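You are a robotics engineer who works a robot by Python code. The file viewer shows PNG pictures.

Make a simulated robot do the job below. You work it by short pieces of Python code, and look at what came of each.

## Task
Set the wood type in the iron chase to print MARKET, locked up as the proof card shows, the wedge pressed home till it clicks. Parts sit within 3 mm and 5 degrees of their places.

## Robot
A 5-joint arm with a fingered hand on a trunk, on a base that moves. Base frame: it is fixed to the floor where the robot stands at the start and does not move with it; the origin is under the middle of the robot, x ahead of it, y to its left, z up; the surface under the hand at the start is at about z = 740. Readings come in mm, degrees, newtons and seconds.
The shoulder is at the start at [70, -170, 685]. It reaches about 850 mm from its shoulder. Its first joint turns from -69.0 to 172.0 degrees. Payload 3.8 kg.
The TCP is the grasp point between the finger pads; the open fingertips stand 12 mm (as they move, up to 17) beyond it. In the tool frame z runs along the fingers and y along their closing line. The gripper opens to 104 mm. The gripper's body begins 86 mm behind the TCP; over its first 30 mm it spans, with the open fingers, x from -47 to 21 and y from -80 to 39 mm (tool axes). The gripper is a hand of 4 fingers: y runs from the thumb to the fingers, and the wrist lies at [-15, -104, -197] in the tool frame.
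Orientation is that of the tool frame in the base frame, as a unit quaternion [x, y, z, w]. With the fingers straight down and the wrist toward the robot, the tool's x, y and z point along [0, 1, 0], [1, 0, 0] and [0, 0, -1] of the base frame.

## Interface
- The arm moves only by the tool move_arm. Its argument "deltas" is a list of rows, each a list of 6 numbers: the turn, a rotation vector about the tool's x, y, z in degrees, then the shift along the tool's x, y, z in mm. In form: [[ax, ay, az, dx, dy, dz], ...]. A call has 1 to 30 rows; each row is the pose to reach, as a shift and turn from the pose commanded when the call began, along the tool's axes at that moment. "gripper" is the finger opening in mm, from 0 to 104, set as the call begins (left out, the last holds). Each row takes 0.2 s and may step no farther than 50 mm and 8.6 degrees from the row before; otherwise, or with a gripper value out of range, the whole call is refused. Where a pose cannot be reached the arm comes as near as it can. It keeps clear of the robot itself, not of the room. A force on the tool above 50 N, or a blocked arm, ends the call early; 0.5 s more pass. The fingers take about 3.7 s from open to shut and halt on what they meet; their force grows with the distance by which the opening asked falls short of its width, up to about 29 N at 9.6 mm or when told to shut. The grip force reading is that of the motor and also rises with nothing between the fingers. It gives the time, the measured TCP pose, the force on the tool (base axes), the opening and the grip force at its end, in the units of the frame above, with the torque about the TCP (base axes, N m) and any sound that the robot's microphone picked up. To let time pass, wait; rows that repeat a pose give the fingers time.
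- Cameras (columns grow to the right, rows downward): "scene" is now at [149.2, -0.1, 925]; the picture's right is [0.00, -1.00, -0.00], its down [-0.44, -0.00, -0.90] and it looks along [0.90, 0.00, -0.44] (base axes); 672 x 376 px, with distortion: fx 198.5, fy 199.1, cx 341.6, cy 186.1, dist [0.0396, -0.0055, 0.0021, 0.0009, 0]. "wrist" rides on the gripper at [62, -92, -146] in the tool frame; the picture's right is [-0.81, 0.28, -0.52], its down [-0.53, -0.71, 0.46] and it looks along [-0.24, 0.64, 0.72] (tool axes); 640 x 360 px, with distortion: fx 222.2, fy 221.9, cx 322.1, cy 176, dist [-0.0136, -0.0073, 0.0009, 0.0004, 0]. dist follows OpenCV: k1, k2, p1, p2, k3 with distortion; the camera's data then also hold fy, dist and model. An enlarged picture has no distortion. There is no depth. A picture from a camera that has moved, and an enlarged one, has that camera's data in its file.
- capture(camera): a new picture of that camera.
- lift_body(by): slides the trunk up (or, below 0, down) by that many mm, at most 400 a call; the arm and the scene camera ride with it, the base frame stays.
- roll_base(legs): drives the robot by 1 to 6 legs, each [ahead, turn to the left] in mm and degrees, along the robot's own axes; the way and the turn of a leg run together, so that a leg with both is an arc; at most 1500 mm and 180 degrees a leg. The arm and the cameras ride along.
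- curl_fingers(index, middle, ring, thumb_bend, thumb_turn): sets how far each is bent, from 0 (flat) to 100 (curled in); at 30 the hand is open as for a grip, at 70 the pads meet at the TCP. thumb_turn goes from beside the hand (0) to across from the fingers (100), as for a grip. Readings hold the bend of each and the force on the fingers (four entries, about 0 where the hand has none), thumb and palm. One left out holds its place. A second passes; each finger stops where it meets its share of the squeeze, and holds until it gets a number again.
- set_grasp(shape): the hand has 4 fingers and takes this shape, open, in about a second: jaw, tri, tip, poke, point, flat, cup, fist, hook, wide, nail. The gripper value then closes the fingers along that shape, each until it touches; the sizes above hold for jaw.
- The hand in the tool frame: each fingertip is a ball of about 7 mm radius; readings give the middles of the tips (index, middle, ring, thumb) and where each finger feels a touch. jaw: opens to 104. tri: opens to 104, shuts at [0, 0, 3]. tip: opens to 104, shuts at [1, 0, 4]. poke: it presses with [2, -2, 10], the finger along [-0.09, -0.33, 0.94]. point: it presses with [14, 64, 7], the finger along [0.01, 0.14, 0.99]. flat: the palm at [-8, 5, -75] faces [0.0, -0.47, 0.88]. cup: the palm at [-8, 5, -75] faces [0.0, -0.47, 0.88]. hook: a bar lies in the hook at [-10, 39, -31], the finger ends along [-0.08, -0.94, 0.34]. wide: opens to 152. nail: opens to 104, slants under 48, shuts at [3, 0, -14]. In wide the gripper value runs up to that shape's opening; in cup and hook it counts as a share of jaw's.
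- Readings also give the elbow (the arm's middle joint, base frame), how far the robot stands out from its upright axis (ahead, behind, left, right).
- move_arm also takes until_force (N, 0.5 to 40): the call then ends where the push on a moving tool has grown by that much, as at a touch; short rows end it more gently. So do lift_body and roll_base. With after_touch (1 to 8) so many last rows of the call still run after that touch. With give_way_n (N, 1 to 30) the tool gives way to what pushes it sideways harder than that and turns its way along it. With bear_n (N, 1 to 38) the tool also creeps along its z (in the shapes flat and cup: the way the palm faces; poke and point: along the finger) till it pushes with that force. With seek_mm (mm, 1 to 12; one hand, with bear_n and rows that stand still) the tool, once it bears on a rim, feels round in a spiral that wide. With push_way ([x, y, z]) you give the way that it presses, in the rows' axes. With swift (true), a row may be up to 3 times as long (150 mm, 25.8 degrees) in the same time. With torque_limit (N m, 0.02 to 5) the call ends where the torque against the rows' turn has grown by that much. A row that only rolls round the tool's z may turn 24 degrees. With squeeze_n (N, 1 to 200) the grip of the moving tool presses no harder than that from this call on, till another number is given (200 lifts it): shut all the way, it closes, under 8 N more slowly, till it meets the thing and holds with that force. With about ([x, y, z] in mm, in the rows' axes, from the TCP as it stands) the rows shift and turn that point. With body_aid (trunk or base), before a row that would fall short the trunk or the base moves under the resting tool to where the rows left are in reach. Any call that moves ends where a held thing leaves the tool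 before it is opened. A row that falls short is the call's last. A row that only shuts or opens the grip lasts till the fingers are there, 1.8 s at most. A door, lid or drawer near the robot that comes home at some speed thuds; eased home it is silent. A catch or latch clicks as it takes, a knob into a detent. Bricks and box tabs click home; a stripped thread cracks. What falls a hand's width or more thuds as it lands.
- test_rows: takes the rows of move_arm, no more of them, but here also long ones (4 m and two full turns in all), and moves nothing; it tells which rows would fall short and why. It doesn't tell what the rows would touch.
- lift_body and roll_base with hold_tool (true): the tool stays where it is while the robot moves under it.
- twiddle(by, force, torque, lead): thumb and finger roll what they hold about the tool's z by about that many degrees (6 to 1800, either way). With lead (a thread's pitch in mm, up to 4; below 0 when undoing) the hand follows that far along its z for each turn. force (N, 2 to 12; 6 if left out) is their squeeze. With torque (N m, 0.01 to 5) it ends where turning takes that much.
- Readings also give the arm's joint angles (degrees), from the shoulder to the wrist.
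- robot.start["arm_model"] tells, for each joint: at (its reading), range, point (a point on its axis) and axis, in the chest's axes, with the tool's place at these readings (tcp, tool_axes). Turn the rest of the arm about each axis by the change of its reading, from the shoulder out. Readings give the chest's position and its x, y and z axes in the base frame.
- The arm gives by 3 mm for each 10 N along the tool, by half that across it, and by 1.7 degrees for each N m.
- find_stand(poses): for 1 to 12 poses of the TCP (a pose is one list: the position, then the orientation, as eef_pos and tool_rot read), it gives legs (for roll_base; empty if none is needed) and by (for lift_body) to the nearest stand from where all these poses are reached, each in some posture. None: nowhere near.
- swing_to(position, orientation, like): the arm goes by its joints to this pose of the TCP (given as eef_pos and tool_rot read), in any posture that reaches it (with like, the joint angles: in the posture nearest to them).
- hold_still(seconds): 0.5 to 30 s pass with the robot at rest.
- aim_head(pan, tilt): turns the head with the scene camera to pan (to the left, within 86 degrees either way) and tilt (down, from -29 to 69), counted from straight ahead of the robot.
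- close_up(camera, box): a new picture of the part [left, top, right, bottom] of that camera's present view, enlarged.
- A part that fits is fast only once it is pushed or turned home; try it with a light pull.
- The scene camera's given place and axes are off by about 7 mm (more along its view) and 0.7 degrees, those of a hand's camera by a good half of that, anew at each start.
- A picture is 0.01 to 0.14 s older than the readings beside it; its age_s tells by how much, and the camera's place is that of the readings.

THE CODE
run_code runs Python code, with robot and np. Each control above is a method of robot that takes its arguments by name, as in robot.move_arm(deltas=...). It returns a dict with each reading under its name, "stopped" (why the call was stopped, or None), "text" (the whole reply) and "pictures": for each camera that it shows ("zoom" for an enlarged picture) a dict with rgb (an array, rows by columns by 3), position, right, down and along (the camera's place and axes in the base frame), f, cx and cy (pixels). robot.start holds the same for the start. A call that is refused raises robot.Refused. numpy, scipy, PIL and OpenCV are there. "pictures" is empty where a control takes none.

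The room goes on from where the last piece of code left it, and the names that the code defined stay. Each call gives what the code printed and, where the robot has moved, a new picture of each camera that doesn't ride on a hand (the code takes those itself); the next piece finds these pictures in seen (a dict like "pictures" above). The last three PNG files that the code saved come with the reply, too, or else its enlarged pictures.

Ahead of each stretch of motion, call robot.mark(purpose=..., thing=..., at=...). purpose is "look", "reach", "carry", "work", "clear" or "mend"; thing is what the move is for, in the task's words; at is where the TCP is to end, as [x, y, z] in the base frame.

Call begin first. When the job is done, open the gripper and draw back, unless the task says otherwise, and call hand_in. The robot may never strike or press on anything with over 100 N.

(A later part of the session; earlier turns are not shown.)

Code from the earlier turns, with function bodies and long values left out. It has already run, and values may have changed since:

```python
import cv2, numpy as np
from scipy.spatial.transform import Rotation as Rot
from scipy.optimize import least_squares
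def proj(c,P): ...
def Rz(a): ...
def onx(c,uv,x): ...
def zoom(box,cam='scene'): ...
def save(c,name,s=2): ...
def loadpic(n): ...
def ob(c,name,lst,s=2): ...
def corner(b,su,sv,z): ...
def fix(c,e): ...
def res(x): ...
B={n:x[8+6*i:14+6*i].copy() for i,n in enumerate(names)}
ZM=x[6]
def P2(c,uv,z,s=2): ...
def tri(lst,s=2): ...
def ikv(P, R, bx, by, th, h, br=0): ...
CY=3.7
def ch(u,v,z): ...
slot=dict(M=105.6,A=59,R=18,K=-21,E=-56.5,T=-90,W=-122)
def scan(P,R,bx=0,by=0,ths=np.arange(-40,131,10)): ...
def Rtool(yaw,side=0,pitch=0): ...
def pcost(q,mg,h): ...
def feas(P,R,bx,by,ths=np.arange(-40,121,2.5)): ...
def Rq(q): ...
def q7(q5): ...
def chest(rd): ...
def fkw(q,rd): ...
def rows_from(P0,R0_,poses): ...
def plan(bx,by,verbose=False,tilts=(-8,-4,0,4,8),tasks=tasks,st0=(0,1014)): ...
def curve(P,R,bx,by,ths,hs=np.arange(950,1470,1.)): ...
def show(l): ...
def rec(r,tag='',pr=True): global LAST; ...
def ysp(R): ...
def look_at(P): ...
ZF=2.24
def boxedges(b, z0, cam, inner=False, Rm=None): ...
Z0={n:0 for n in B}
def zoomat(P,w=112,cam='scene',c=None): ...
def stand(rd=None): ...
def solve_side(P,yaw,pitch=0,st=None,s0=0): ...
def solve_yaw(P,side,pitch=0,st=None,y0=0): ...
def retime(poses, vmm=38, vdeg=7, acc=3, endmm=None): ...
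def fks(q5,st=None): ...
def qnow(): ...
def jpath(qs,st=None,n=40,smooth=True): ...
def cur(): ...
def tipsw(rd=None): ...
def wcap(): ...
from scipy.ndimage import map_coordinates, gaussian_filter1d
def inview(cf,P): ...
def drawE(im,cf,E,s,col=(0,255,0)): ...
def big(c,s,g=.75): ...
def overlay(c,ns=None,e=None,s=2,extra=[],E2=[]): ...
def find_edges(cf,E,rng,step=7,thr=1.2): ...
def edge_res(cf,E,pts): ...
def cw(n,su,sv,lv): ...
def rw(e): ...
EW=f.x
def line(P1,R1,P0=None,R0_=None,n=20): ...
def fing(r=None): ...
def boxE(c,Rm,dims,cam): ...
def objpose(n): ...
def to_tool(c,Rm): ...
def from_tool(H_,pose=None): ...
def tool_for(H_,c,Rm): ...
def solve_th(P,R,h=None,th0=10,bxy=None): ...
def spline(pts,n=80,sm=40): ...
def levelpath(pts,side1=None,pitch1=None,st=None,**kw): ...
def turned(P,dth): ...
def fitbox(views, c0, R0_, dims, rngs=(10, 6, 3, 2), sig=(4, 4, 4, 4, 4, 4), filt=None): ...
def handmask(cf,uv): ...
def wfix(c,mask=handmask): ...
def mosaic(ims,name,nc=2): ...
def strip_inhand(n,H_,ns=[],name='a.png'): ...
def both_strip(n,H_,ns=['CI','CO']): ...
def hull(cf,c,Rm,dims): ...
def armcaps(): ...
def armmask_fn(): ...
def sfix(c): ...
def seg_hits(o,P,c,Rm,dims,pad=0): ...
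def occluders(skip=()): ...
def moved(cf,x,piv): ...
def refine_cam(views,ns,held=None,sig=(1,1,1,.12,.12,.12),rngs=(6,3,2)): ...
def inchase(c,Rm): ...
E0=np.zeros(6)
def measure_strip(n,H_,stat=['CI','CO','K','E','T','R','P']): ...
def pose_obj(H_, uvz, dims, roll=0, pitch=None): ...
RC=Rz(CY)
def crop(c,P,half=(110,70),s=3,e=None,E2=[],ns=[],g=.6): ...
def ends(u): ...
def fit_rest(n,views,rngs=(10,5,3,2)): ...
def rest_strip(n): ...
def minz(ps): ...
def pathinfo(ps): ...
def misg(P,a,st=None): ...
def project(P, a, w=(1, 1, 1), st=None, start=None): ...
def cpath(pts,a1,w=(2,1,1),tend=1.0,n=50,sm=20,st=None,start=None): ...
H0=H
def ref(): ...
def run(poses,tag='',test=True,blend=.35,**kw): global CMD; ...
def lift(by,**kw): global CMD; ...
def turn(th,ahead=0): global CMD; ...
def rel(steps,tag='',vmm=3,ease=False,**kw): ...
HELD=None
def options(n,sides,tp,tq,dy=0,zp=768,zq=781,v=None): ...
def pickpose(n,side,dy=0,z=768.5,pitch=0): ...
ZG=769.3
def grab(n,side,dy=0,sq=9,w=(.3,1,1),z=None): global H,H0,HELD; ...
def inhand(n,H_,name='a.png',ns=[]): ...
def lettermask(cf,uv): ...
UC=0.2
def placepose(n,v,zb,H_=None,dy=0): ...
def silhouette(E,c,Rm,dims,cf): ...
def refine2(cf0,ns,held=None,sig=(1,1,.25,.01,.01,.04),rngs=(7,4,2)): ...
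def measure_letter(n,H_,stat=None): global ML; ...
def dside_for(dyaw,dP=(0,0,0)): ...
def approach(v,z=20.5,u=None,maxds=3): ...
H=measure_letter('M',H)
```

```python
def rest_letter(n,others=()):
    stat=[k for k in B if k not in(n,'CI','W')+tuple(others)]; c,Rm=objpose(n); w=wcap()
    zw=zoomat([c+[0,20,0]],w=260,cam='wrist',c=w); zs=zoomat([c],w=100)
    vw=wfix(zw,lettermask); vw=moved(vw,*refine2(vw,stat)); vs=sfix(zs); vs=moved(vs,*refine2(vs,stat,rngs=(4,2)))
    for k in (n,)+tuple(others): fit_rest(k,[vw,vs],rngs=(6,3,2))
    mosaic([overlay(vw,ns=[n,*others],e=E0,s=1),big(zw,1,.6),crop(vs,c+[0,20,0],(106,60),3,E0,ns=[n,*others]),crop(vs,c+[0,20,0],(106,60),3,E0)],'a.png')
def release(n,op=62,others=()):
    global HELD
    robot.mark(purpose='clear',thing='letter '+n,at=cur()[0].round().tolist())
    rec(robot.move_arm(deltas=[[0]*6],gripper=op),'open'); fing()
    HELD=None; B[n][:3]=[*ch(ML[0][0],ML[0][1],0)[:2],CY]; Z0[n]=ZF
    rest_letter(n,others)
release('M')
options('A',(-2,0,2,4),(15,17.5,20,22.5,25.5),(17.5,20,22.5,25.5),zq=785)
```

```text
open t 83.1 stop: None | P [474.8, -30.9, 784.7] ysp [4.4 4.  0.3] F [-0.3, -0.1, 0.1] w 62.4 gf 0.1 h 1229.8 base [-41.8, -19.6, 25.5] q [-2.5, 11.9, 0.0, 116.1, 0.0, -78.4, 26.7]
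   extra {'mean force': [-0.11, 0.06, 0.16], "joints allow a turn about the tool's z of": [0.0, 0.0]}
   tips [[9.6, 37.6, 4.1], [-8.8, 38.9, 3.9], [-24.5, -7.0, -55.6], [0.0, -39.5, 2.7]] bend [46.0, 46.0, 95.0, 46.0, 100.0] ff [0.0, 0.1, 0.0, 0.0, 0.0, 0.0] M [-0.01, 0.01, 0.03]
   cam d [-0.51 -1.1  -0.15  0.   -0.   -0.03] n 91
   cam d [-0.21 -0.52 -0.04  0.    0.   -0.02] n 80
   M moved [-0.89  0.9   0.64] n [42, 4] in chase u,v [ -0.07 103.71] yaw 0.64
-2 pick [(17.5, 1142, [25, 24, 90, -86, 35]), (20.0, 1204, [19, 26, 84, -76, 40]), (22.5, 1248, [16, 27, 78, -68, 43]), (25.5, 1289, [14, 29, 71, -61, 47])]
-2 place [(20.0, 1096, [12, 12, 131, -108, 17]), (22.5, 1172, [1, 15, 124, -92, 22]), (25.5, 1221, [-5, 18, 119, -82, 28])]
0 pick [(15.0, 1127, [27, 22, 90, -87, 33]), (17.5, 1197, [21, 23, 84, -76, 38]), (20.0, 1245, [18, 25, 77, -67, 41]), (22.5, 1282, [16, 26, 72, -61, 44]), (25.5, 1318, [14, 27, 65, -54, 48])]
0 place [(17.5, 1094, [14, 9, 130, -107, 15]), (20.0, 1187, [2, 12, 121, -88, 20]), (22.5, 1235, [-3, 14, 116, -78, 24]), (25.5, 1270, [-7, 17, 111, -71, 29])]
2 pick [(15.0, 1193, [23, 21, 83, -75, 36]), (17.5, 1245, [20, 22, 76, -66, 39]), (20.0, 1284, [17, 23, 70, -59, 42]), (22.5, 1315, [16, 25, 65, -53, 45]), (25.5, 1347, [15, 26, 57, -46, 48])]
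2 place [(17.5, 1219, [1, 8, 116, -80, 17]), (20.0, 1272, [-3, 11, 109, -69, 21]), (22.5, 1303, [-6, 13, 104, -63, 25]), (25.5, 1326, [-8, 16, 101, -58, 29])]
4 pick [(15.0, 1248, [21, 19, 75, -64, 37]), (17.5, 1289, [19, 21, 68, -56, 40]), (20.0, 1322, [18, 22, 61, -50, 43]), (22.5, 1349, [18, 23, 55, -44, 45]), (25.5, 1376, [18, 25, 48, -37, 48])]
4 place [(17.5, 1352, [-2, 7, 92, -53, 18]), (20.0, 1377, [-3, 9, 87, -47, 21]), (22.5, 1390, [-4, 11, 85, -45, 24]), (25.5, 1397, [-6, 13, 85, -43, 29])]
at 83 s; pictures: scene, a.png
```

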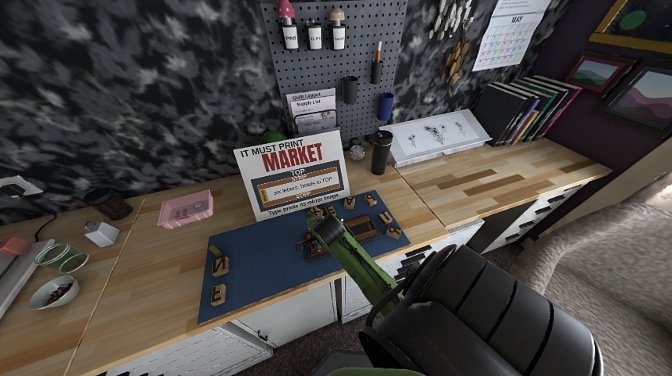

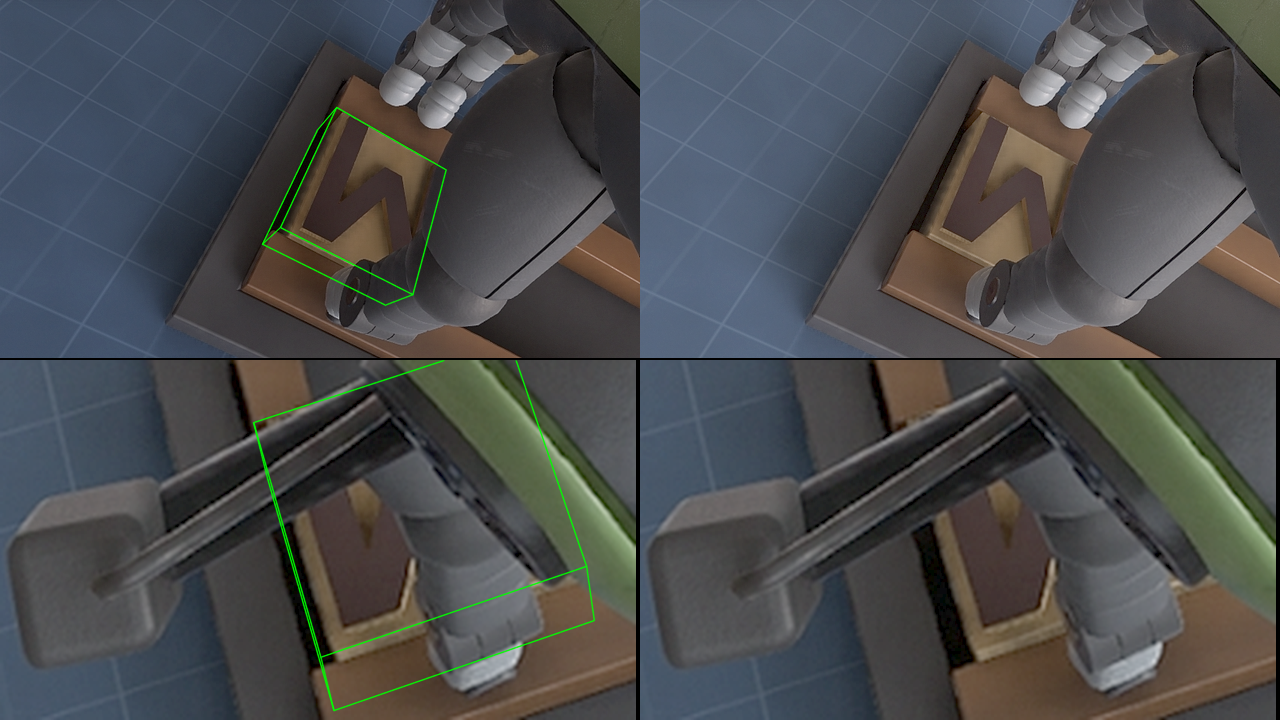

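```python
options('R',(-4,-2,0,2,4),(20,22.5,25.5),(20,22.5,25.5),zq=785)
st=stand()
for h in (1340,1360,1380):
    s_=(*st[:3],h)
    print(h,'A',solve_side([*B['A'][:2],769],B['A'][2],st=s_),solve_side(ch(0,57,785),CY,st=s_))
```

```text
-4 pick [(20.0, 1385, [20, 24, 43, -94, 133]), (22.5, 1414, [24, 25, 28, -84, 134])]
-4 place [(20.0, 1241, [-4, 16, 114, -77, 21]), (22.5, 1269, [-7, 19, 111, -71, 25]), (25.5, 1291, [-10, 22, 108, -66, 30])]
-2 pick [(20.0, 1376, [17, 25, 50, -97, 135]), (22.5, 1411, [20, 25, 34, -86, 136]), (25.5, 1431, [25, 26, 19, -76, 137])]
-2 place [(20.0, 1302, [-5, 15, 104, -64, 22]), (22.5, 1321, [-7, 17, 101, -60, 26]), (25.5, 1336, [-10, 20, 99, -57, 30])]
0 pick [(20.0, 1364, [14, 25, 56, -100, 137]), (22.5, 1404, [17, 25, 42, -89, 138]), (25.5, 1432, [22, 25, 25, -78, 139])]
0 place [(20.0, 1377, [-5, 13, 88, -48, 21]), (22.5, 1386, [-6, 15, 87, -46, 25]), (25.5, 1392, [-8, 17, 86, -45, 30])]
2 pick [(20.0, 1349, [12, 26, 62, -103, 138]), (22.5, 1394, [14, 25, 49, -92, 140]), (25.5, 1429, [18, 25, 32, -81, 141])]
2 place []
4 pick [(20.0, 1331, [9, 27, 69, -107, 140]), (22.5, 1381, [11, 26, 55, -96, 142]), (25.5, 1423, [15, 25, 39, -84, 143])]
4 place []
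1340 A (1.4616895184934608, array([ 14.7 ,  26.44,  59.72, -48.26,  48.1 ]), 49.43592568154402) (2.2287043690555954, array([ -8.01,  15.28,  98.02, -55.48,  29.38]), 38.27973491008268)
1360 A (2.847269521325522, array([ 15.94,  25.57,  53.69, -42.53,  48.23]), 48.574254358898905) (2.828349494320426, array([ -7.65,  14.63,  93.62, -51.19,  29.23]), 37.62845468004411)
1380 A (4.203355753810301, array([ 17.9 ,  24.68,  46.37, -36.17,  48.06]), 44.369099208669766) (3.3742010360910326, array([ -7.03,  13.97,  88.92, -46.89,  29.  ]), 36.974737866934646)
at 83 s; pictures: none, as the robot has not moved
```

```python
Pg,Rg=pickpose('A',2.8)
robot.mark(purpose='reach',thing='letter A',at=Pg.round().tolist())
lift(130)
Ph=Pg+[0,0,28]
ps=retime(cpath([Ph+[-8,5,25],Ph],ysp(Rg),w=(1,1,.5),tend=.9,start=ref())); pathinfo(ps)
run(ps,'hover',gripper=68); fing()
def check_hover(n):
    w=wcap(); z=zoomat([objpose(n)[0]],w=240,cam='wrist',c=w)
    return overlay(z,ns=[k for k in B if len(k)==1],e=EW,s=1.1,extra=[(p,7) for p in tipsw()[[0,1,3]]])
def row_view(ns,v=60,fit=True,s=1.6):
    zs=zoomat([ch(0,v,765)],w=100); vs=sfix(zs); vs=moved(vs,*refine2(vs,[k for k in B if k not in tuple(ns)+('CI','W',HELD)],rngs=(4,2)))
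    return vs
vs=row_view('M'); 
mosaic([check_hover('A'),crop(vs,objpose('M')[0],(100,66),3,E0,ns=['M'])],'a.png')
```

```text
lift t 85.2 stop: None | P [476.7, -29.9, 914.5] ysp [4.4 4.  0.4] F [0.7, -0.2, -0.1] w 62.4 gf 0.0 h 1359.2 base [-41.8, -19.6, 25.5] q [-2.4, 11.8, 0.0, 116.0, 0.0, -78.4, 26.7]
   path margin 27.8 end [-23.7   1.8  -0.3] [ 14.  27.  62. -50.  49.]
   rows 10 [([483, -38, 910], [3, 4, 0]), ([539, -107, 874], [-9, 2, 0]), ([602, -185, 833], [-21, 1, -1]), ([628, -212, 796], [-24, 2, 0])]
hover t 87.7 stop: None | P [628.6, -211.6, 796.4] ysp [-23.3   1.6  -0.2] F [-0.2, 0.0, -0.1] w 67.6 gf 0.2 h 1359.1 base [-41.8, -19.6, 25.5] q [14.4, 26.7, 0.0, 61.5, 0.0, -49.6, 48.6]
   extra {"joints allow a turn about the tool's z of": [0.0, 0.0]}
   read-cmd [ 0.7  0.8 -0.1] [ 0.4 -0.2  0.1]
   tips [[9.0, 40.7, 4.2], [-9.1, 40.9, 3.5], [-24.5, -7.0, -55.6], [-0.1, -41.6, 2.9]] bend [44.0, 44.0, 95.0, 44.0, 99.0] ff [0.0, 0.0, 0.0, 0.1, 0.0, 0.0] M [0.0, -0.01, 0.01]
   cam d [-0.39 -0.83 -0.01  0.   -0.   -0.01] n 277
at 88 s; pictures: scene, a.png
```

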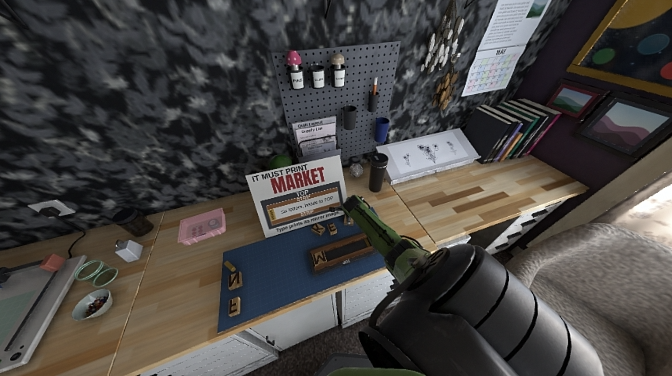

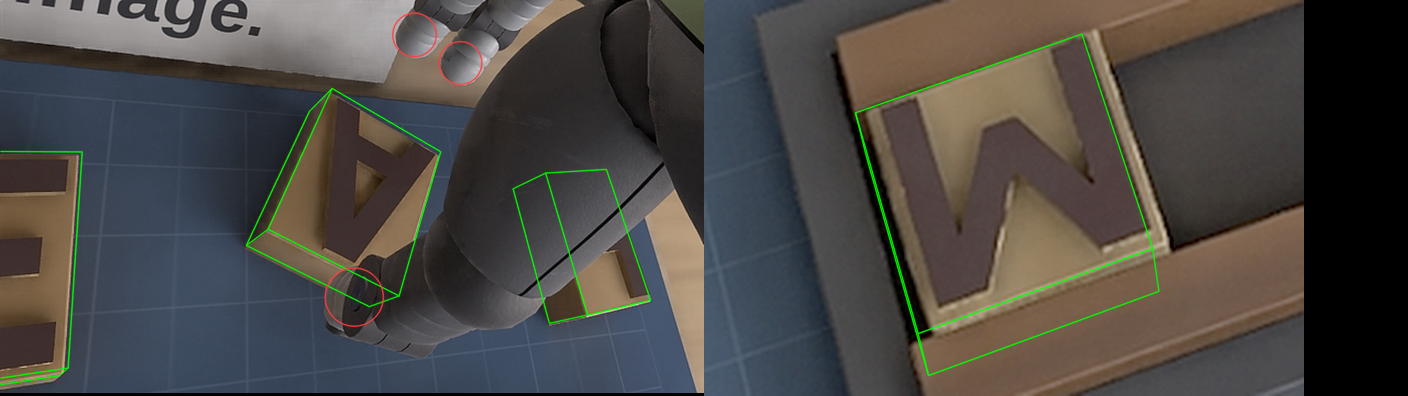

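```python
B['M'][:3]=[*ch(-0.8,100.8,0)[:2],CY]; fit_rest('M',[vs],rngs=(3,2))
grab('A',2.8)
H=inhand('A',H,name='b.png',ns=['A'])
```

```text
M moved [0.   0.37 1.31] n [51] in chase u,v [ -0.77 101.17] yaw 1.31
   path margin 48.6 end [-22.9   2.8  -0. ] [ 16.  26.  54. -43.  48.]
down t 89.2 stop: None | P [627.3, -213.0, 769.2] ysp [-22.8   2.9   0. ] F [-0.5, 0.3, 0.1] w 67.6 gf 0.0 h 1359.1 base [-41.8, -19.6, 25.5] q [16.1, 25.5, 0.0, 53.6, 0.0, -42.4, 48.0]
   extra {"joints allow a turn about the tool's z of": [0.0, 0.0]}
   read-cmd [-0.6 -0.6 -0.1] [0.1 0.1 0. ]
grip t 90.9 stop: None | P [627.0, -213.2, 769.1] ysp [-22.8   2.9   0. ] F [0.3, -0.4, 0.1] w 44.8 gf 8.8 h 1359.1 base [-41.8, -19.6, 25.5] q [16.1, 25.5, 0.0, 53.6, 0.0, -42.4, 48.0]
   extra {'mean force': [0.15, -0.02, -0.09], 'touch': [[9.4, 23.9, 4.4], [-9.1, 24.0, 3.7], None, [0.3, -25.6, 2.7]], "joints allow a turn about the tool's z of": [0.0, 0.0]}
   tips [[9.2, 27.7, 3.7], [-8.9, 28.6, 4.5], [-24.8, -7.5, -59.8], [-0.4, -31.5, 2.9]] bend [53.0, 54.0, 98.0, 53.0, 100.0] ff [4.8, 3.8, 0.1, 0.0, 8.8, 0.0] M [0.0, 0.01, 0.01]
   H [ 0.73 -0.68 11.25]
   fit d [0.62 1.06 0.1  1.12 0.44 0.23] n [77] rms 0.46
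   centre [ 627.86 -211.01  758.01] ypr [-22.69   0.44   1.12] in tool [ 1.79 -0.06 11.2 ]
at 91 s; pictures: scene, b.png
```

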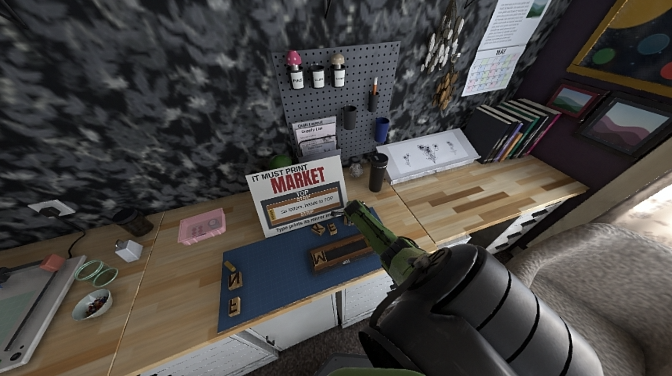

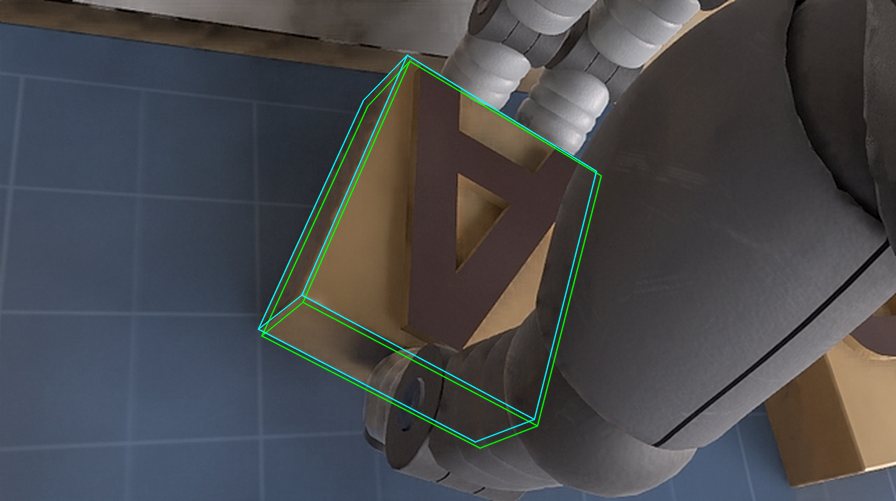

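```python
def carry_same(n,v,zb=25,up=36,dy=0,w=(1,1,.5)):
    Hc=(H[0],H0[1]); Pp,Rp=placepose(n,v,zb,Hc,dy)
    robot.mark(purpose='carry',thing='letter '+n,at=placepose(n,slot[n],13,Hc,dy)[0].round().tolist())
    ps=retime(cpath([ref()[0]+[0,0,up],[Pp[0],Pp[1],Pp[2]+12],Pp],ysp(Rp),w=w,tend=.92,n=80,sm=14,start=ref()),vmm=26,vdeg=6); pathinfo(ps)
    run(ps,'carry'); fing()
carry_same('A',50.5)
H=measure_letter('A',H)
```

```text
path margin 39.0 end [ 3.2  2.1 -0.1] [ -8.  16.  96. -54.  30.]
   rows 12 [([628, -213, 777], [-22, 2, 0]), ([594, -185, 806], [-16, 0, -1]), ([538, -137, 807], [-7, 0, -1]), ([486, -94, 808], [2, 1, 0])]
carry t 93.7 stop: None | P [477.8, -84.6, 796.7] ysp [3.2 2.2 0. ] F [0.3, -0.3, -0.3] w 44.4 gf 8.5 h 1359.1 base [-41.8, -19.6, 25.5] q [-7.9, 15.8, 0.0, 96.0, 0.0, -53.6, 30.1]
   extra {'touch': [[8.6, 22.9, 4.1], [-8.4, 23.4, 4.4], None, [0.4, -26.6, 3.1]], "joints allow a turn about the tool's z of": [0.0, 0.0]}
   read-cmd [0.9 1.2 0.5] [-0.   0.1  0.2]
   tips [[9.2, 27.7, 3.7], [-8.3, 28.2, 3.7], [-24.5, -4.4, -65.4], [-0.4, -31.5, 2.9]] bend [54.0, 54.0, 100.0, 53.0, 100.0] ff [4.8, 3.8, 0.0, 0.0, 8.6, 0.1] M [0.01, -0.01, -0.01]
   fit d [-0.17 -0.03 -0.03  0.48 -0.1  -0.13] n [78] rms 0.51
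   cam d [-1.59 -2.15  1.49 -0.   -0.    0.07] n 196
   cam d [-0.32 -0.74 -0.02  0.   -0.   -0.02] n 165
   in chase u,v,zbottom [-0.66 49.47 26.89] ypr [-0.46  0.36  0.9 ] in tool [ 1.76 -0.22 11.22]
at 94 s; pictures: scene, a.png
```

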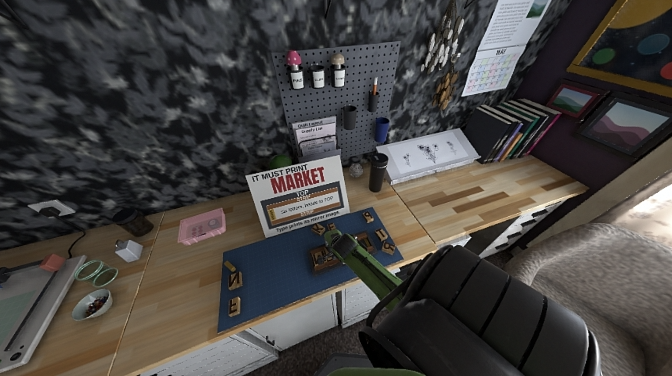

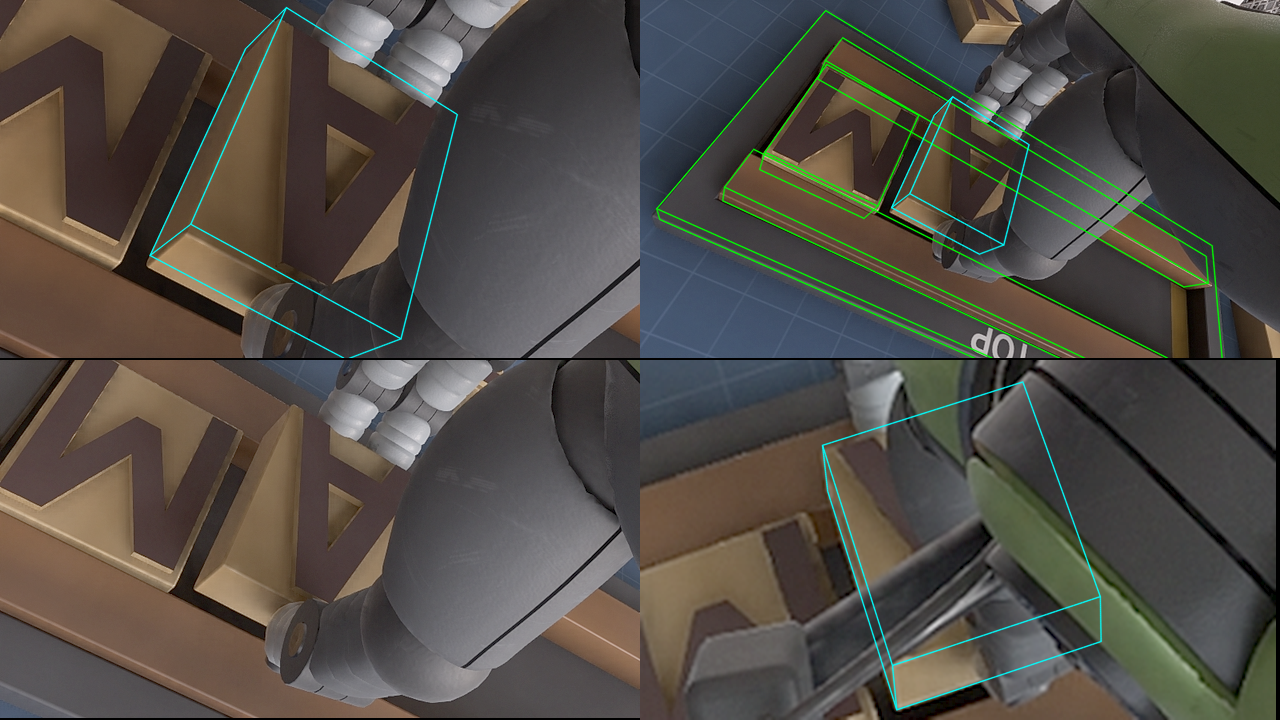

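```python
from scipy.ndimage import gaussian_filter
def grads(cf,sg=1.0):
    im=255*(cf['rgb']/255.)**.75
    return [gaussian_filter(im[...,j],sg,order=(0,1)) for j in range(3)],[gaussian_filter(im[...,j],sg,order=(1,0)) for j in range(3)]
def samples(cf,E,oc=[],step=2.0):
    P=[];N=[]; H_,W_=cf['rgb'].shape[:2]
    for e_ in E:
        p,q=e_[:2]; L=np.linalg.norm(q-p)
        for t in np.arange(1.5,L-1,step)/L:
            X=p+t*(q-p)
            if not inview(cf,X)[0]: continue
            uv=proj(cf,[X,X+(q-p)/L])
            if not(12<uv[0,0]<W_-12 and 12<uv[0,1]<H_-12) or not cf['mask'](cf,uv[0]) or any(seg_hits(cf['position'],X,*o) for o in oc): continue
            d=uv[1]-uv[0]; d/=np.linalg.norm(d); P.append(X); N.append([-d[1],d[0]])
    return np.array(P),np.array(N)
def score(cf,G,P,N,cap=6):
    uv=proj(cf,P); r=np.sqrt(sum((map_coordinates(G[0][j],[uv[:,1],uv[:,0]],order=1)*N[:,0]+map_coordinates(G[1][j],[uv[:,1],uv[:,0]],order=1)*N[:,1])**2 for j in range(3)))
    return np.mean(cap*np.tanh(r/cap))
def grid_shift(cf,P,N,c=None,rng=3.5,st=.25,yaws=(0,),rolls=(0,),axis=None):
    G=grads(cf); c=P.mean(0) if c is None else c; best=(-1,)
    for yw in yaws:
      for ro in rolls:
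        Rr=Rz(yw)@(Rot.from_rotvec(np.radians(ro)*axis).as_matrix() if ro else np.eye(3)); P2=(P-c)@Rr.T+c
        g=np.arange(-rng,rng+.01,st); D=np.array([[a,b,0] for a in g for b in g]); uv=proj(cf,(P2[None]+D[:,None]).reshape(-1,3)); NN=np.tile(N,(len(D),1))
        r=np.sqrt(sum((map_coordinates(G[0][j],[uv[:,1],uv[:,0]],order=1)*NN[:,0]+map_coordinates(G[1][j],[uv[:,1],uv[:,0]],order=1)*NN[:,1])**2 for j in range(3)))
        s=(6*np.tanh(r/6)).reshape(len(D),-1).mean(1); i=s.argmax()
        if s[i]>best[0]: best=(s[i],D[i],Rr,yw,ro)
    return best
def static_samples(cf,ns,held=None):
    Ps=[];Ns=[]
    for n in ns:
        b=B[n].copy(); b[3:5]-=.3
        E=silhouette(boxedges(b,ZM+Z0[n],cf),*objpose(n),B[n][3:6],cf); oc=occluders([n])+([(*held,3)] if held else [])
        if len(n)==1: oc.append((objpose(n)[0]+[0,0,B[n][5]/2+1.65],Rz(B[n][2]),[B[n][3]-4,B[n][4]-3,3.3],0.3))
        P,N=samples(cf,E,oc,2.5)
        if len(P): Ps.append(P); Ns.append(N)
    return np.concatenate(Ps),np.concatenate(Ns)
def refine3(cf,ns,held=None,rng=3.5):
    P,N=static_samples(cf,ns,held); s,D,_,_,_=grid_shift(cf,P,N,rng=rng); print('   cam d',-D,'score',round(s,2),len(P))
    return np.r_[-D,0,0,0],cur()[0]
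def measure_letter(n,H_,stat=None):
    global ML
    stat=stat or [k for k in B if k not in(n,'CI','W')]
    c,Rm=from_tool((np.r_[H_[0][:2],H0[0][2]],H0[1])); d=B[n][3:6]; w=wcap()
    zi=zoomat([c],w=170,cam='wrist',c=w); zw=zoomat([c,c-[0,0,12]],w=330,cam='wrist',c=w); zs=zoomat([c-[0,0,8]],w=100)
    vi=wfix(zi,lettermask); own=[(c+Rm@[0,0,d[2]/2+1.65],Rm,[d[0]-4,d[1]-3,3.3],0.3)] if n!='W' else []
    P,N=samples(vi,boxE(c,Rm,d-.3,vi),own,1.)
    s,D,Rr,yw,ro=grid_shift(vi,P,N,c,rng=2.5,yaws=np.arange(-3,3.1,.5),rolls=np.arange(-5,5.1,1.),axis=Rm[:,0]); print('   in hand',round(s,2),D,yw,ro)
    c=c+D; Rm=Rr@Rm; H2=to_tool(c,Rm)
    i0=overlay(vi,ns=[],e=E0,s=1,E2=boxE(c,Rm,d,vi))
    vw=wfix(zw,lettermask); x,piv=refine3(vw,stat,(c,Rm,d+[0,0,7])); vw=moved(vw,x,piv); c=c+x[:3]
    vs=sfix(zs); vs=moved(vs,*refine3(vs,stat,(c,Rm,d+[0,0,7]),rng=2))
    ns=[k for k in B if k!=n and k!='CI' and np.linalg.norm(B[k][:2]-c[:2])<(400 if len(k)==2 else 100)]
    mosaic([i0,overlay(vw,ns=ns,e=E0,s=1,E2=boxE(c,Rm,d,vw)),big(zoomat([c,c-[0,-15,12]],w=230,cam='wrist',c=w),1,.6),crop(vs,c,(106,60),3,E0,E2=boxE(c,Rm,d,vs))],'a.png')
    l,a=inchase(c,Rm); ML=(l-[0,0,d[2]/2],a)
    print('   in chase u,v,zbottom',ML[0].round(2),'ypr',a.round(2),'in tool',H2[0])
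    return H2
H=measure_letter('A',H)
```

```text
in hand 5.54 [-2.  0.  0.] 0.0 1.0
   cam d [ 1. -2. -0.] score 4.91 364
   cam d [-0.25 -0.75 -0.  ] score 5.45 395
   in chase u,v,zbottom [-0.06 49.58 25.38] ypr [-0.62  0.01  0.3 ] in tool [ 1.87 -2.22 11.25]
at 94 s; pictures: a.png
```

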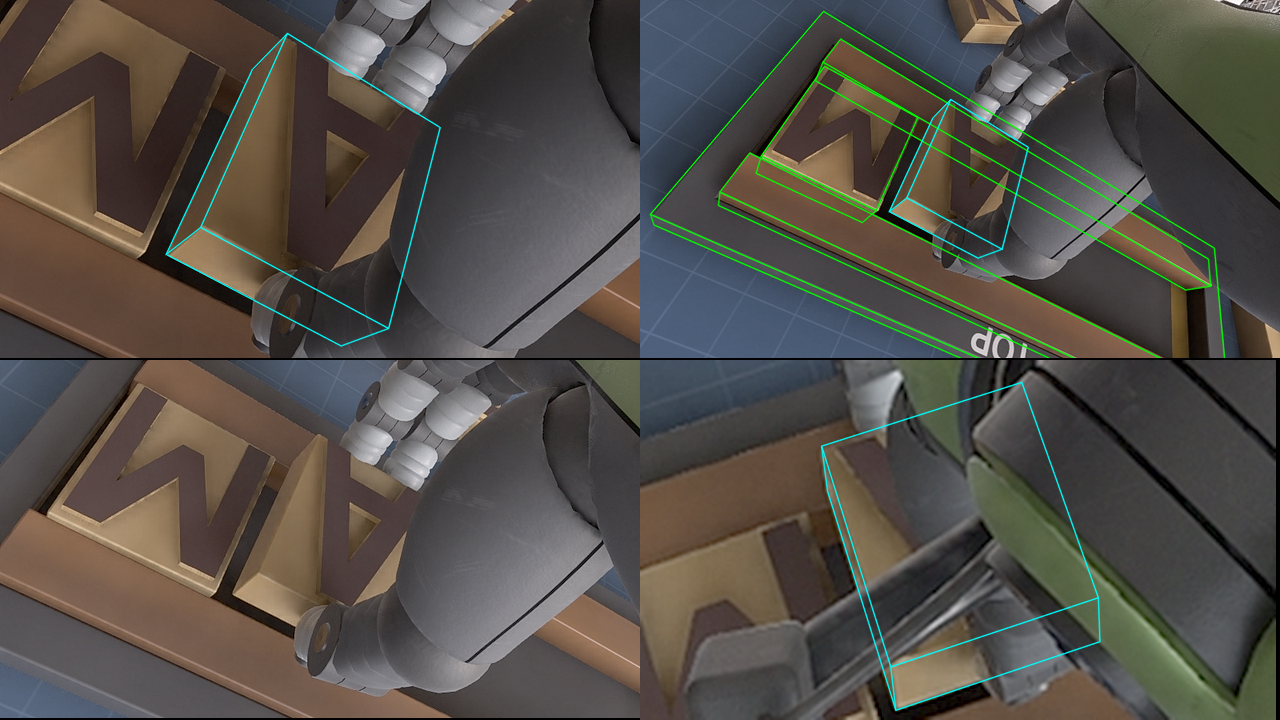

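```python
ZP=785.2
def insert(v1,v2,zp=None,maxds=4):
    l,a=ML; dy=-((a[0]+90)%180-90); dz=(zp or ZP)-(ref()[0][2]+cur()[0][2])/2; du=UC-l[0]
    steps=[]
    for dP in ([du,v1-l[1],dz*.35],[du,v1-l[1],dz],[du,v2-l[1],dz]):
        steps.append((*dP,float(np.clip(dside_for(dy,dP),-maxds,maxds))))
    if abs(v2-v1)<.1: steps=steps[:2]
    print('   ',np.round(steps,2).tolist()); rel(steps,'in',vmm=2.4); fing()
insert(50.5,59.2)
B['M'][:3]=[*ch(-0.8,105.2,0)[:2],CY]
H=measure_letter('A',H)
```

```text
[[0.26, 0.92, -3.97, -0.24], [0.26, 0.92, -11.35, -0.01], [0.26, 9.62, -11.35, 0.87]]
in t 96.0 stop: None | P [477.5, -76.0, 786.0] ysp [ 3.8  3.1 -0.3] F [0.3, -1.8, -0.3] w 44.4 gf 9.4 h 1359.1 base [-41.8, -19.6, 25.5] q [-7.4, 14.4, 0.0, 93.4, 0.0, -50.8, 29.0]
   extra {'touch': [[9.0, 23.2, 3.8], [-7.9, 23.2, 4.3], None, [0.4, -27.0, 3.3]], "joints allow a turn about the tool's z of": [0.0, 0.0]}
   read-cmd [ 0.7 -0.2  1. ] [ 0.   0.1 -0.2]
   tips [[9.2, 27.7, 3.7], [-8.3, 28.2, 3.7], [-24.5, -4.4, -65.4], [-0.4, -31.5, 2.9]] bend [54.0, 54.0, 100.0, 53.0, 100.0] ff [4.9, 4.0, 0.0, 0.0, 9.0, 0.0] M [-0.02, -0.04, -0.05]
   in hand 4.8 [2.5 0.  0. ] 0.0 3.0
   cam d [-1.75 -1.75 -0.  ] score 4.82 305
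   cam d [-0.25 -0.75 -0.  ] score 5.51 389
   in chase u,v,zbottom [-0.01 58.59 14.72] ypr [ 0.02 -0.27  3.18] in tool [ 1.7   0.28 11.25]
at 96 s; pictures: scene, a.png
```

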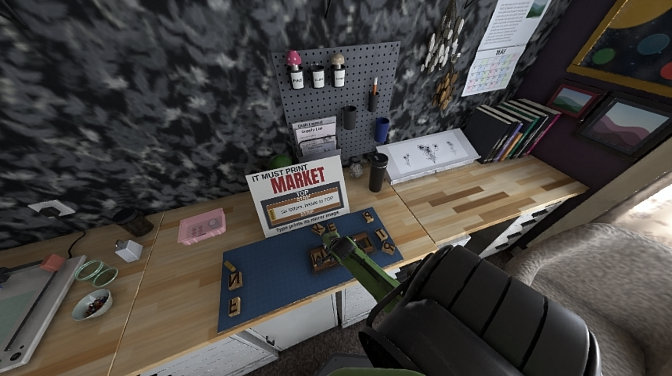

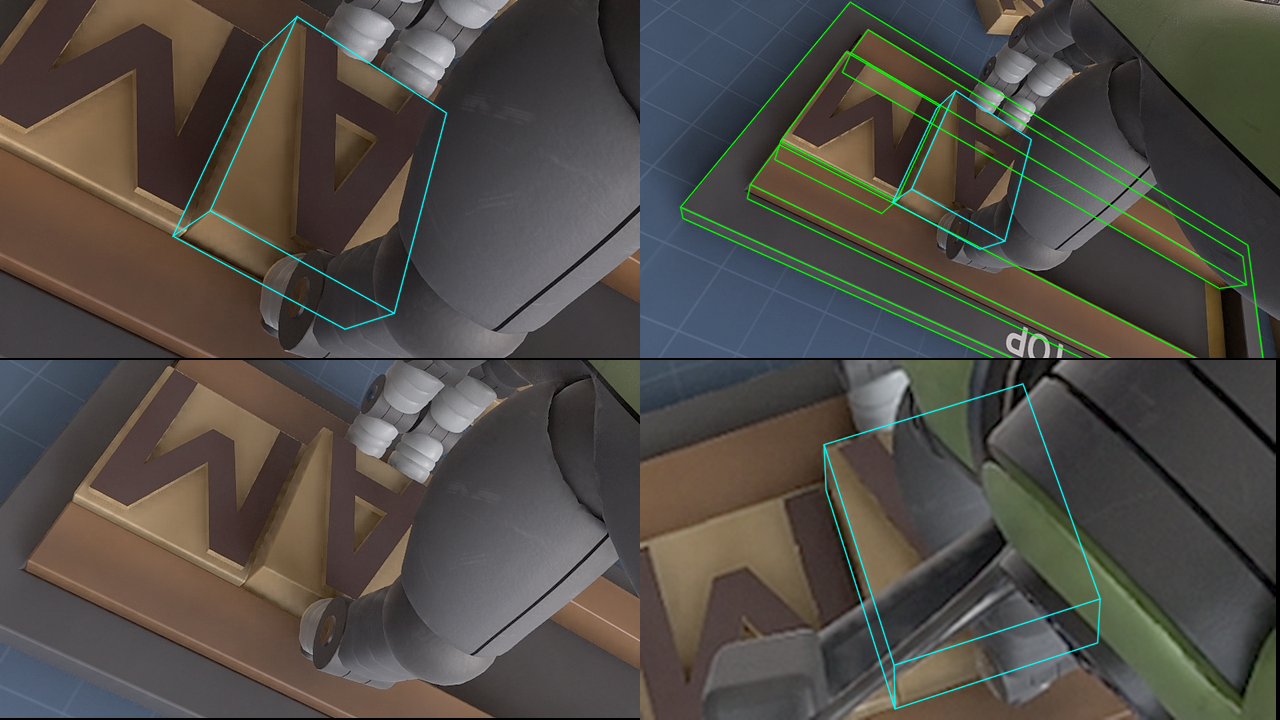

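```python
def rest_letter(n,others=()):
    stat=[k for k in B if k not in(n,'CI','W')]; c,Rm=objpose(n); w=wcap()
    zw=zoomat([c+[0,25,0]],w=260,cam='wrist',c=w); zs=zoomat([c],w=100)
    vw=wfix(zw,lettermask); vw=moved(vw,*refine3(vw,stat))
    mosaic([overlay(vw,ns=[n,*others],e=E0,s=1),big(zw,1,.6)],'a.png')
release('A')
st=stand()
Pg,Rg=pickpose('R',0); th,q,mg,m=solve_th(Pg,Rg,th0=20); print(th,q,mg)
s_=(st[0],st[1],th,st[3]); print(solve_side(ch(0,10,790),CY,st=s_), misg(Pg,ysp(Rg),s_))
```

```text
open t 97.2 stop: None | P [478.0, -77.2, 785.6] ysp [ 4.   3.1 -0.4] F [-0.3, 0.3, -0.6] w 61.9 gf 0.1 h 1359.1 base [-41.8, -19.6, 25.5] q [-7.5, 14.4, 0.0, 93.5, 0.0, -50.7, 29.1]
   extra {'mean force': [0.16, -0.44, 0.25], "joints allow a turn about the tool's z of": [0.0, 0.0]}
   tips [[8.6, 37.4, 3.4], [-8.2, 38.1, 3.3], [-24.5, -6.9, -57.1], [0.4, -39.9, 2.9]] bend [46.0, 46.0, 96.0, 46.0, 100.0] ff [0.0, 0.0, 0.1, 0.1, 0.1, 0.1] M [-0.02, -0.01, 0.03]
   cam d [-2.5  -2.25 -0.  ] score 4.67 217
19.66853568887104 [  13.75   25.26   57.65 -101.44  136.48] 13.564564162417966
(-1.2744379904448029, array([ -5.14,  13.78,  92.86, -52.86,  21.11]), 36.782449716067504) (1.335936270630731e-06, array([-0.37, -0.53,  1.22]), -0.0741879229837106, 1.5026141405631317)
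at 97 s; pictures: scene, a.png
```

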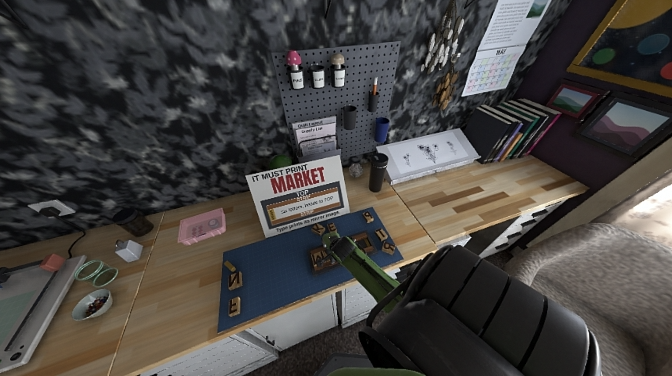

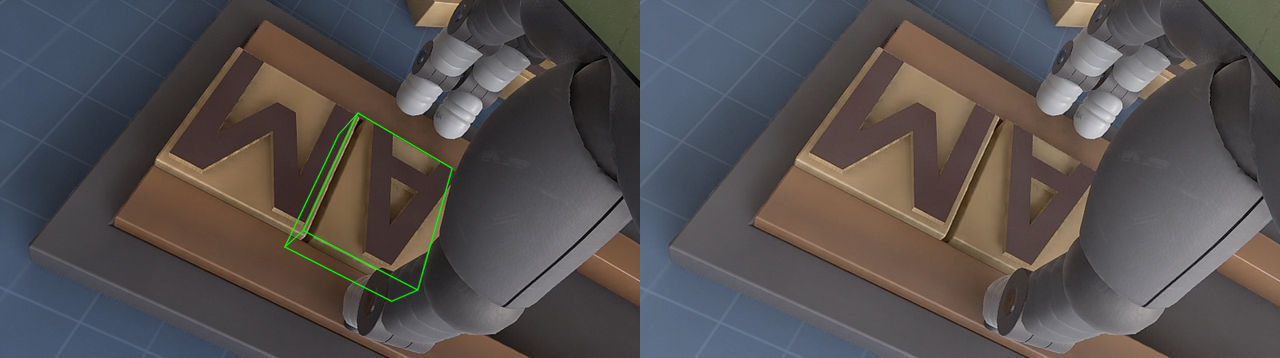

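```python
B['A'][:3]=[*ch(-0.4,57.6,0)[:2],CY]
Pg,Rg=pickpose('R',-1); th,q,mg,m=solve_th(Pg,Rg,th0=20); print(th,q,mg)
dth=stand()[2]-th; Ph=turned(Pg+[0,0,34],dth); a1=ysp(Rz(dth)@Rg); print(Ph,a1)
dense=cpath([ref()[0]+[0,0,36],Ph+[0,0,10],Ph],a1,w=(2,1,1),n=90,sm=25,start=ref())
ps=retime(dense,vdeg=7.8); pathinfo(ps)
```

```text
19.325371572848073 [  14.72   25.07   56.43 -101.5   135.45] 13.501073357243527
[ 467.63 -280.99  802.5 ] [-123.41   -1.      0.  ]
   path margin 5.5 end [-121.9   -0.5   -1.2] [  12.   27.   66. -109.  134.]
   rows 20 [([477, -76, 795], [2, 4, 1]), ([475, -108, 820], [-18, 7, 6]), ([474, -149, 818], [-40, 6, 11]), ([472, -180, 817], [-62, 3, 13]), ([471, -208, 816], [-83, -1, 11]), ([469, -247, 814], [-105, -2, 5]), ([468, -279, 805], [-120, -1, -1])]
at 97 s; pictures: none, as the robot has not moved
```

```python
robot.mark(purpose='reach',thing='letter R',at=Pg.round().tolist())
run(ps,'swing',gripper=68); turn(th); fing()
print(project(Pg,ysp(Rg),(.3,1,1)))
vs=row_view('MA',v=70)
mosaic([check_hover('R'),crop(vs,ch(0,75,765),(100,66),3,E0,ns=['M','A'])],'a.png')
```

```text
swing t 101.7 stop: None | P [468.0, -280.4, 802.8] ysp [-121.9   -0.3   -1. ] F [0.1, 0.4, -0.2] w 67.2 gf 0.1 h 1359.1 base [-41.8, -19.6, 25.5] q [12.2, 26.4, 0.0, 66.4, 0.0, -109.0, 134.5]
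   extra {"joints allow a turn about the tool's z of": [0.0, 0.0]}
   read-cmd [0.4 0.6 0.3] [-0.   0.2  0.2]
roll t 103.0 stop: None | P [436.9, -334.2, 802.9] ysp [-128.1   -0.4   -1.1] F [-0.2, 0.2, 0.0] w 67.2 gf 0.1 h 1360.8 base [-44.2, -22.6, 19.3] q [12.1, 26.4, 0.0, 66.6, 0.0, -109.2, 134.5]
   tips [[8.7, 40.1, 3.6], [-9.2, 40.6, 3.9], [-24.6, -7.0, -55.7], [-0.7, -41.1, 3.1]] bend [44.0, 44.0, 95.0, 44.0, 100.0] ff [0.0, 0.0, 0.0, 0.0, 0.0, 0.0] M [0.04, -0.02, -0.01]
(array([-129.56,   -1.15,    0.37]), array([  15.27,   24.84,   55.55, -100.93,  135.32]), 14.071881724392412, 7.442807549817323e-07)
   cam d [-0.35 -0.75 -0.05  0.   -0.   -0.02] n 310
at 103 s; pictures: scene, a.png
```

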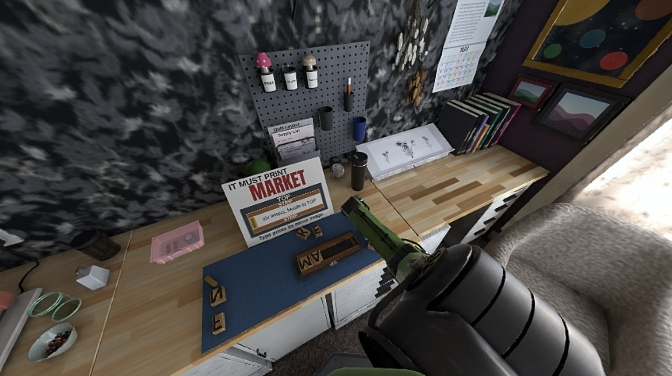

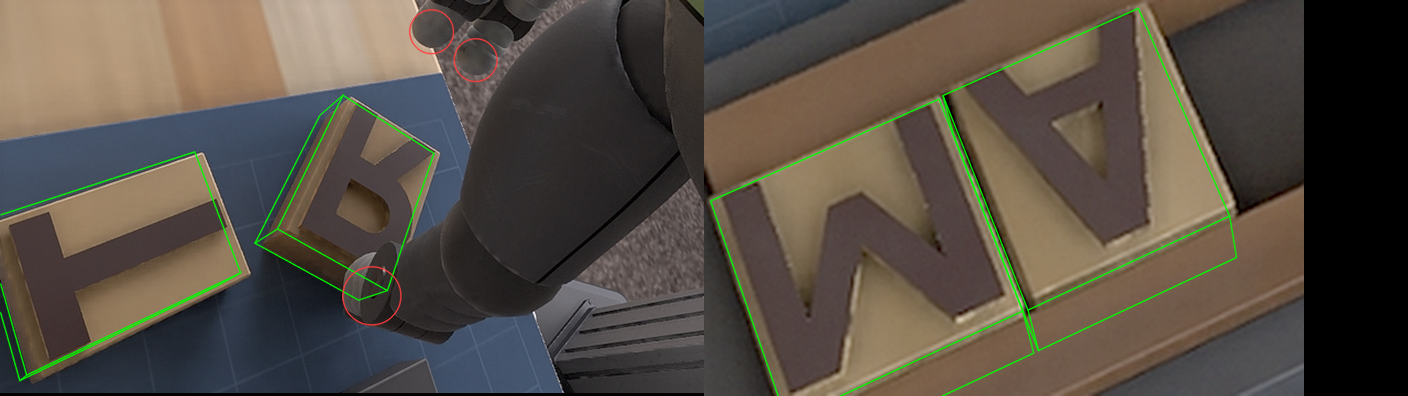

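```python
for n in 'MARKETPNF': B[n][5]=20.1; B[n][3]=49.9
B['A'][:3]=[*ch(-0.4,56.6,0)[:2],CY]; B['M'][:3]=[*ch(-0.8,104.8,0)[:2],CY]
def hover_offset(n):
    z=zoomat([objpose(n)[0]],w=200,cam='wrist'); v=wfix(z,lettermask); c,Rm=objpose(n); d=B[n][3:6]
    own=[(c+Rm@[0,0,d[2]/2+1.65],Rm,[d[0]-4,d[1]-3,3.3],0.3)] if n!='W' else []
    E=boxE(c,Rm,d-.3,v)
    if n=='W': E=[e_ for e_ in E if e_[2][2]==1 and e_[3][2]==1]
    P,N=samples(v,E,own,1.); s,D,Rr,yw,_=grid_shift(v,P,N,c,rng=4,yaws=np.arange(-3,3.1,.5)); print('   offset',D,yw,round(s,2))
    return D,yw
def grab(n,side,dy=0,sq=9,w=(.3,1,1),z=None):
    global HELD,H,H0
    D,yw=hover_offset(n); B[n][:2]+=D[:2]; B[n][2]+=yw*.7
    Pg,Rg=pickpose(n,side,dy,z or ZG); a=ysp(Rg); a0=ysp(ref()[1]); a[0]=a0[0]+(a[0]-a0[0]+180)%360-180
    run(retime(cpath([Pg+[0,0,14],Pg],a,w=w,tend=.6,start=ref()),vmm=13),'down')
    rec(robot.move_arm(deltas=[[0]*6],gripper=0,squeeze_n=sq),'grip'); fing()
    HELD=n; H=to_tool(*objpose(n)); H0=H; print('   H',H[0])
grab('R',-1.1)
H=inhand('R',H,name='b.png',ns=['R'])
```

```text
offset [-1.5   1.25  0.  ] 0.0 5.07
   path margin 6.2 end [-129.6   -1.2    0.3] [  15.   25.   56. -101.  135.]
down t 104.7 stop: None | P [437.5, -333.5, 769.7] ysp [-129.6   -1.1    0.1] F [0.2, 0.1, -0.4] w 67.2 gf 0.0 h 1360.2 base [-44.2, -22.6, 19.3] q [14.9, 24.8, 0.0, 56.4, 0.0, -101.8, 135.5]
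   extra {"joints allow a turn about the tool's z of": [0.0, 0.0]}
   read-cmd [ 2.2 -0.8  0.4] [-0.1  0.1 -0.2]
grip t 106.4 stop: None | P [437.5, -333.6, 769.5] ysp [-129.6   -1.1    0.1] F [-0.4, -0.7, 0.4] w 44.9 gf 8.7 h 1360.3 base [-44.2, -22.6, 19.3] q [14.9, 24.8, 0.0, 56.4, 0.0, -101.8, 135.5]
   extra {'mean force': [-0.07, 0.0, 0.14], 'touch': [[7.8, 23.3, 4.1], [-8.3, 23.9, 3.1], None, [0.1, -26.1, 2.9]], "joints allow a turn about the tool's z of": [0.0, 0.0]}
   tips [[8.2, 29.0, 4.0], [-8.7, 29.1, 2.6], [-24.9, -6.3, -61.4], [0.6, -32.0, 3.8]] bend [53.0, 54.0, 99.0, 52.0, 100.0] ff [4.0, 4.2, 0.0, 0.1, 8.0, 0.0] M [-0.02, -0.01, 0.0]
   H [-2.06 -0.47 11.34]
   fit d [ 0.6   0.26  0.08  1.52  1.45 -1.15] n [61] rms 0.32
   centre [ 435.87 -332.41  758.28] ypr [-130.69    1.46    1.5 ] in tool [-1.79  0.13 11.26]
at 106 s; pictures: scene, b.png
```

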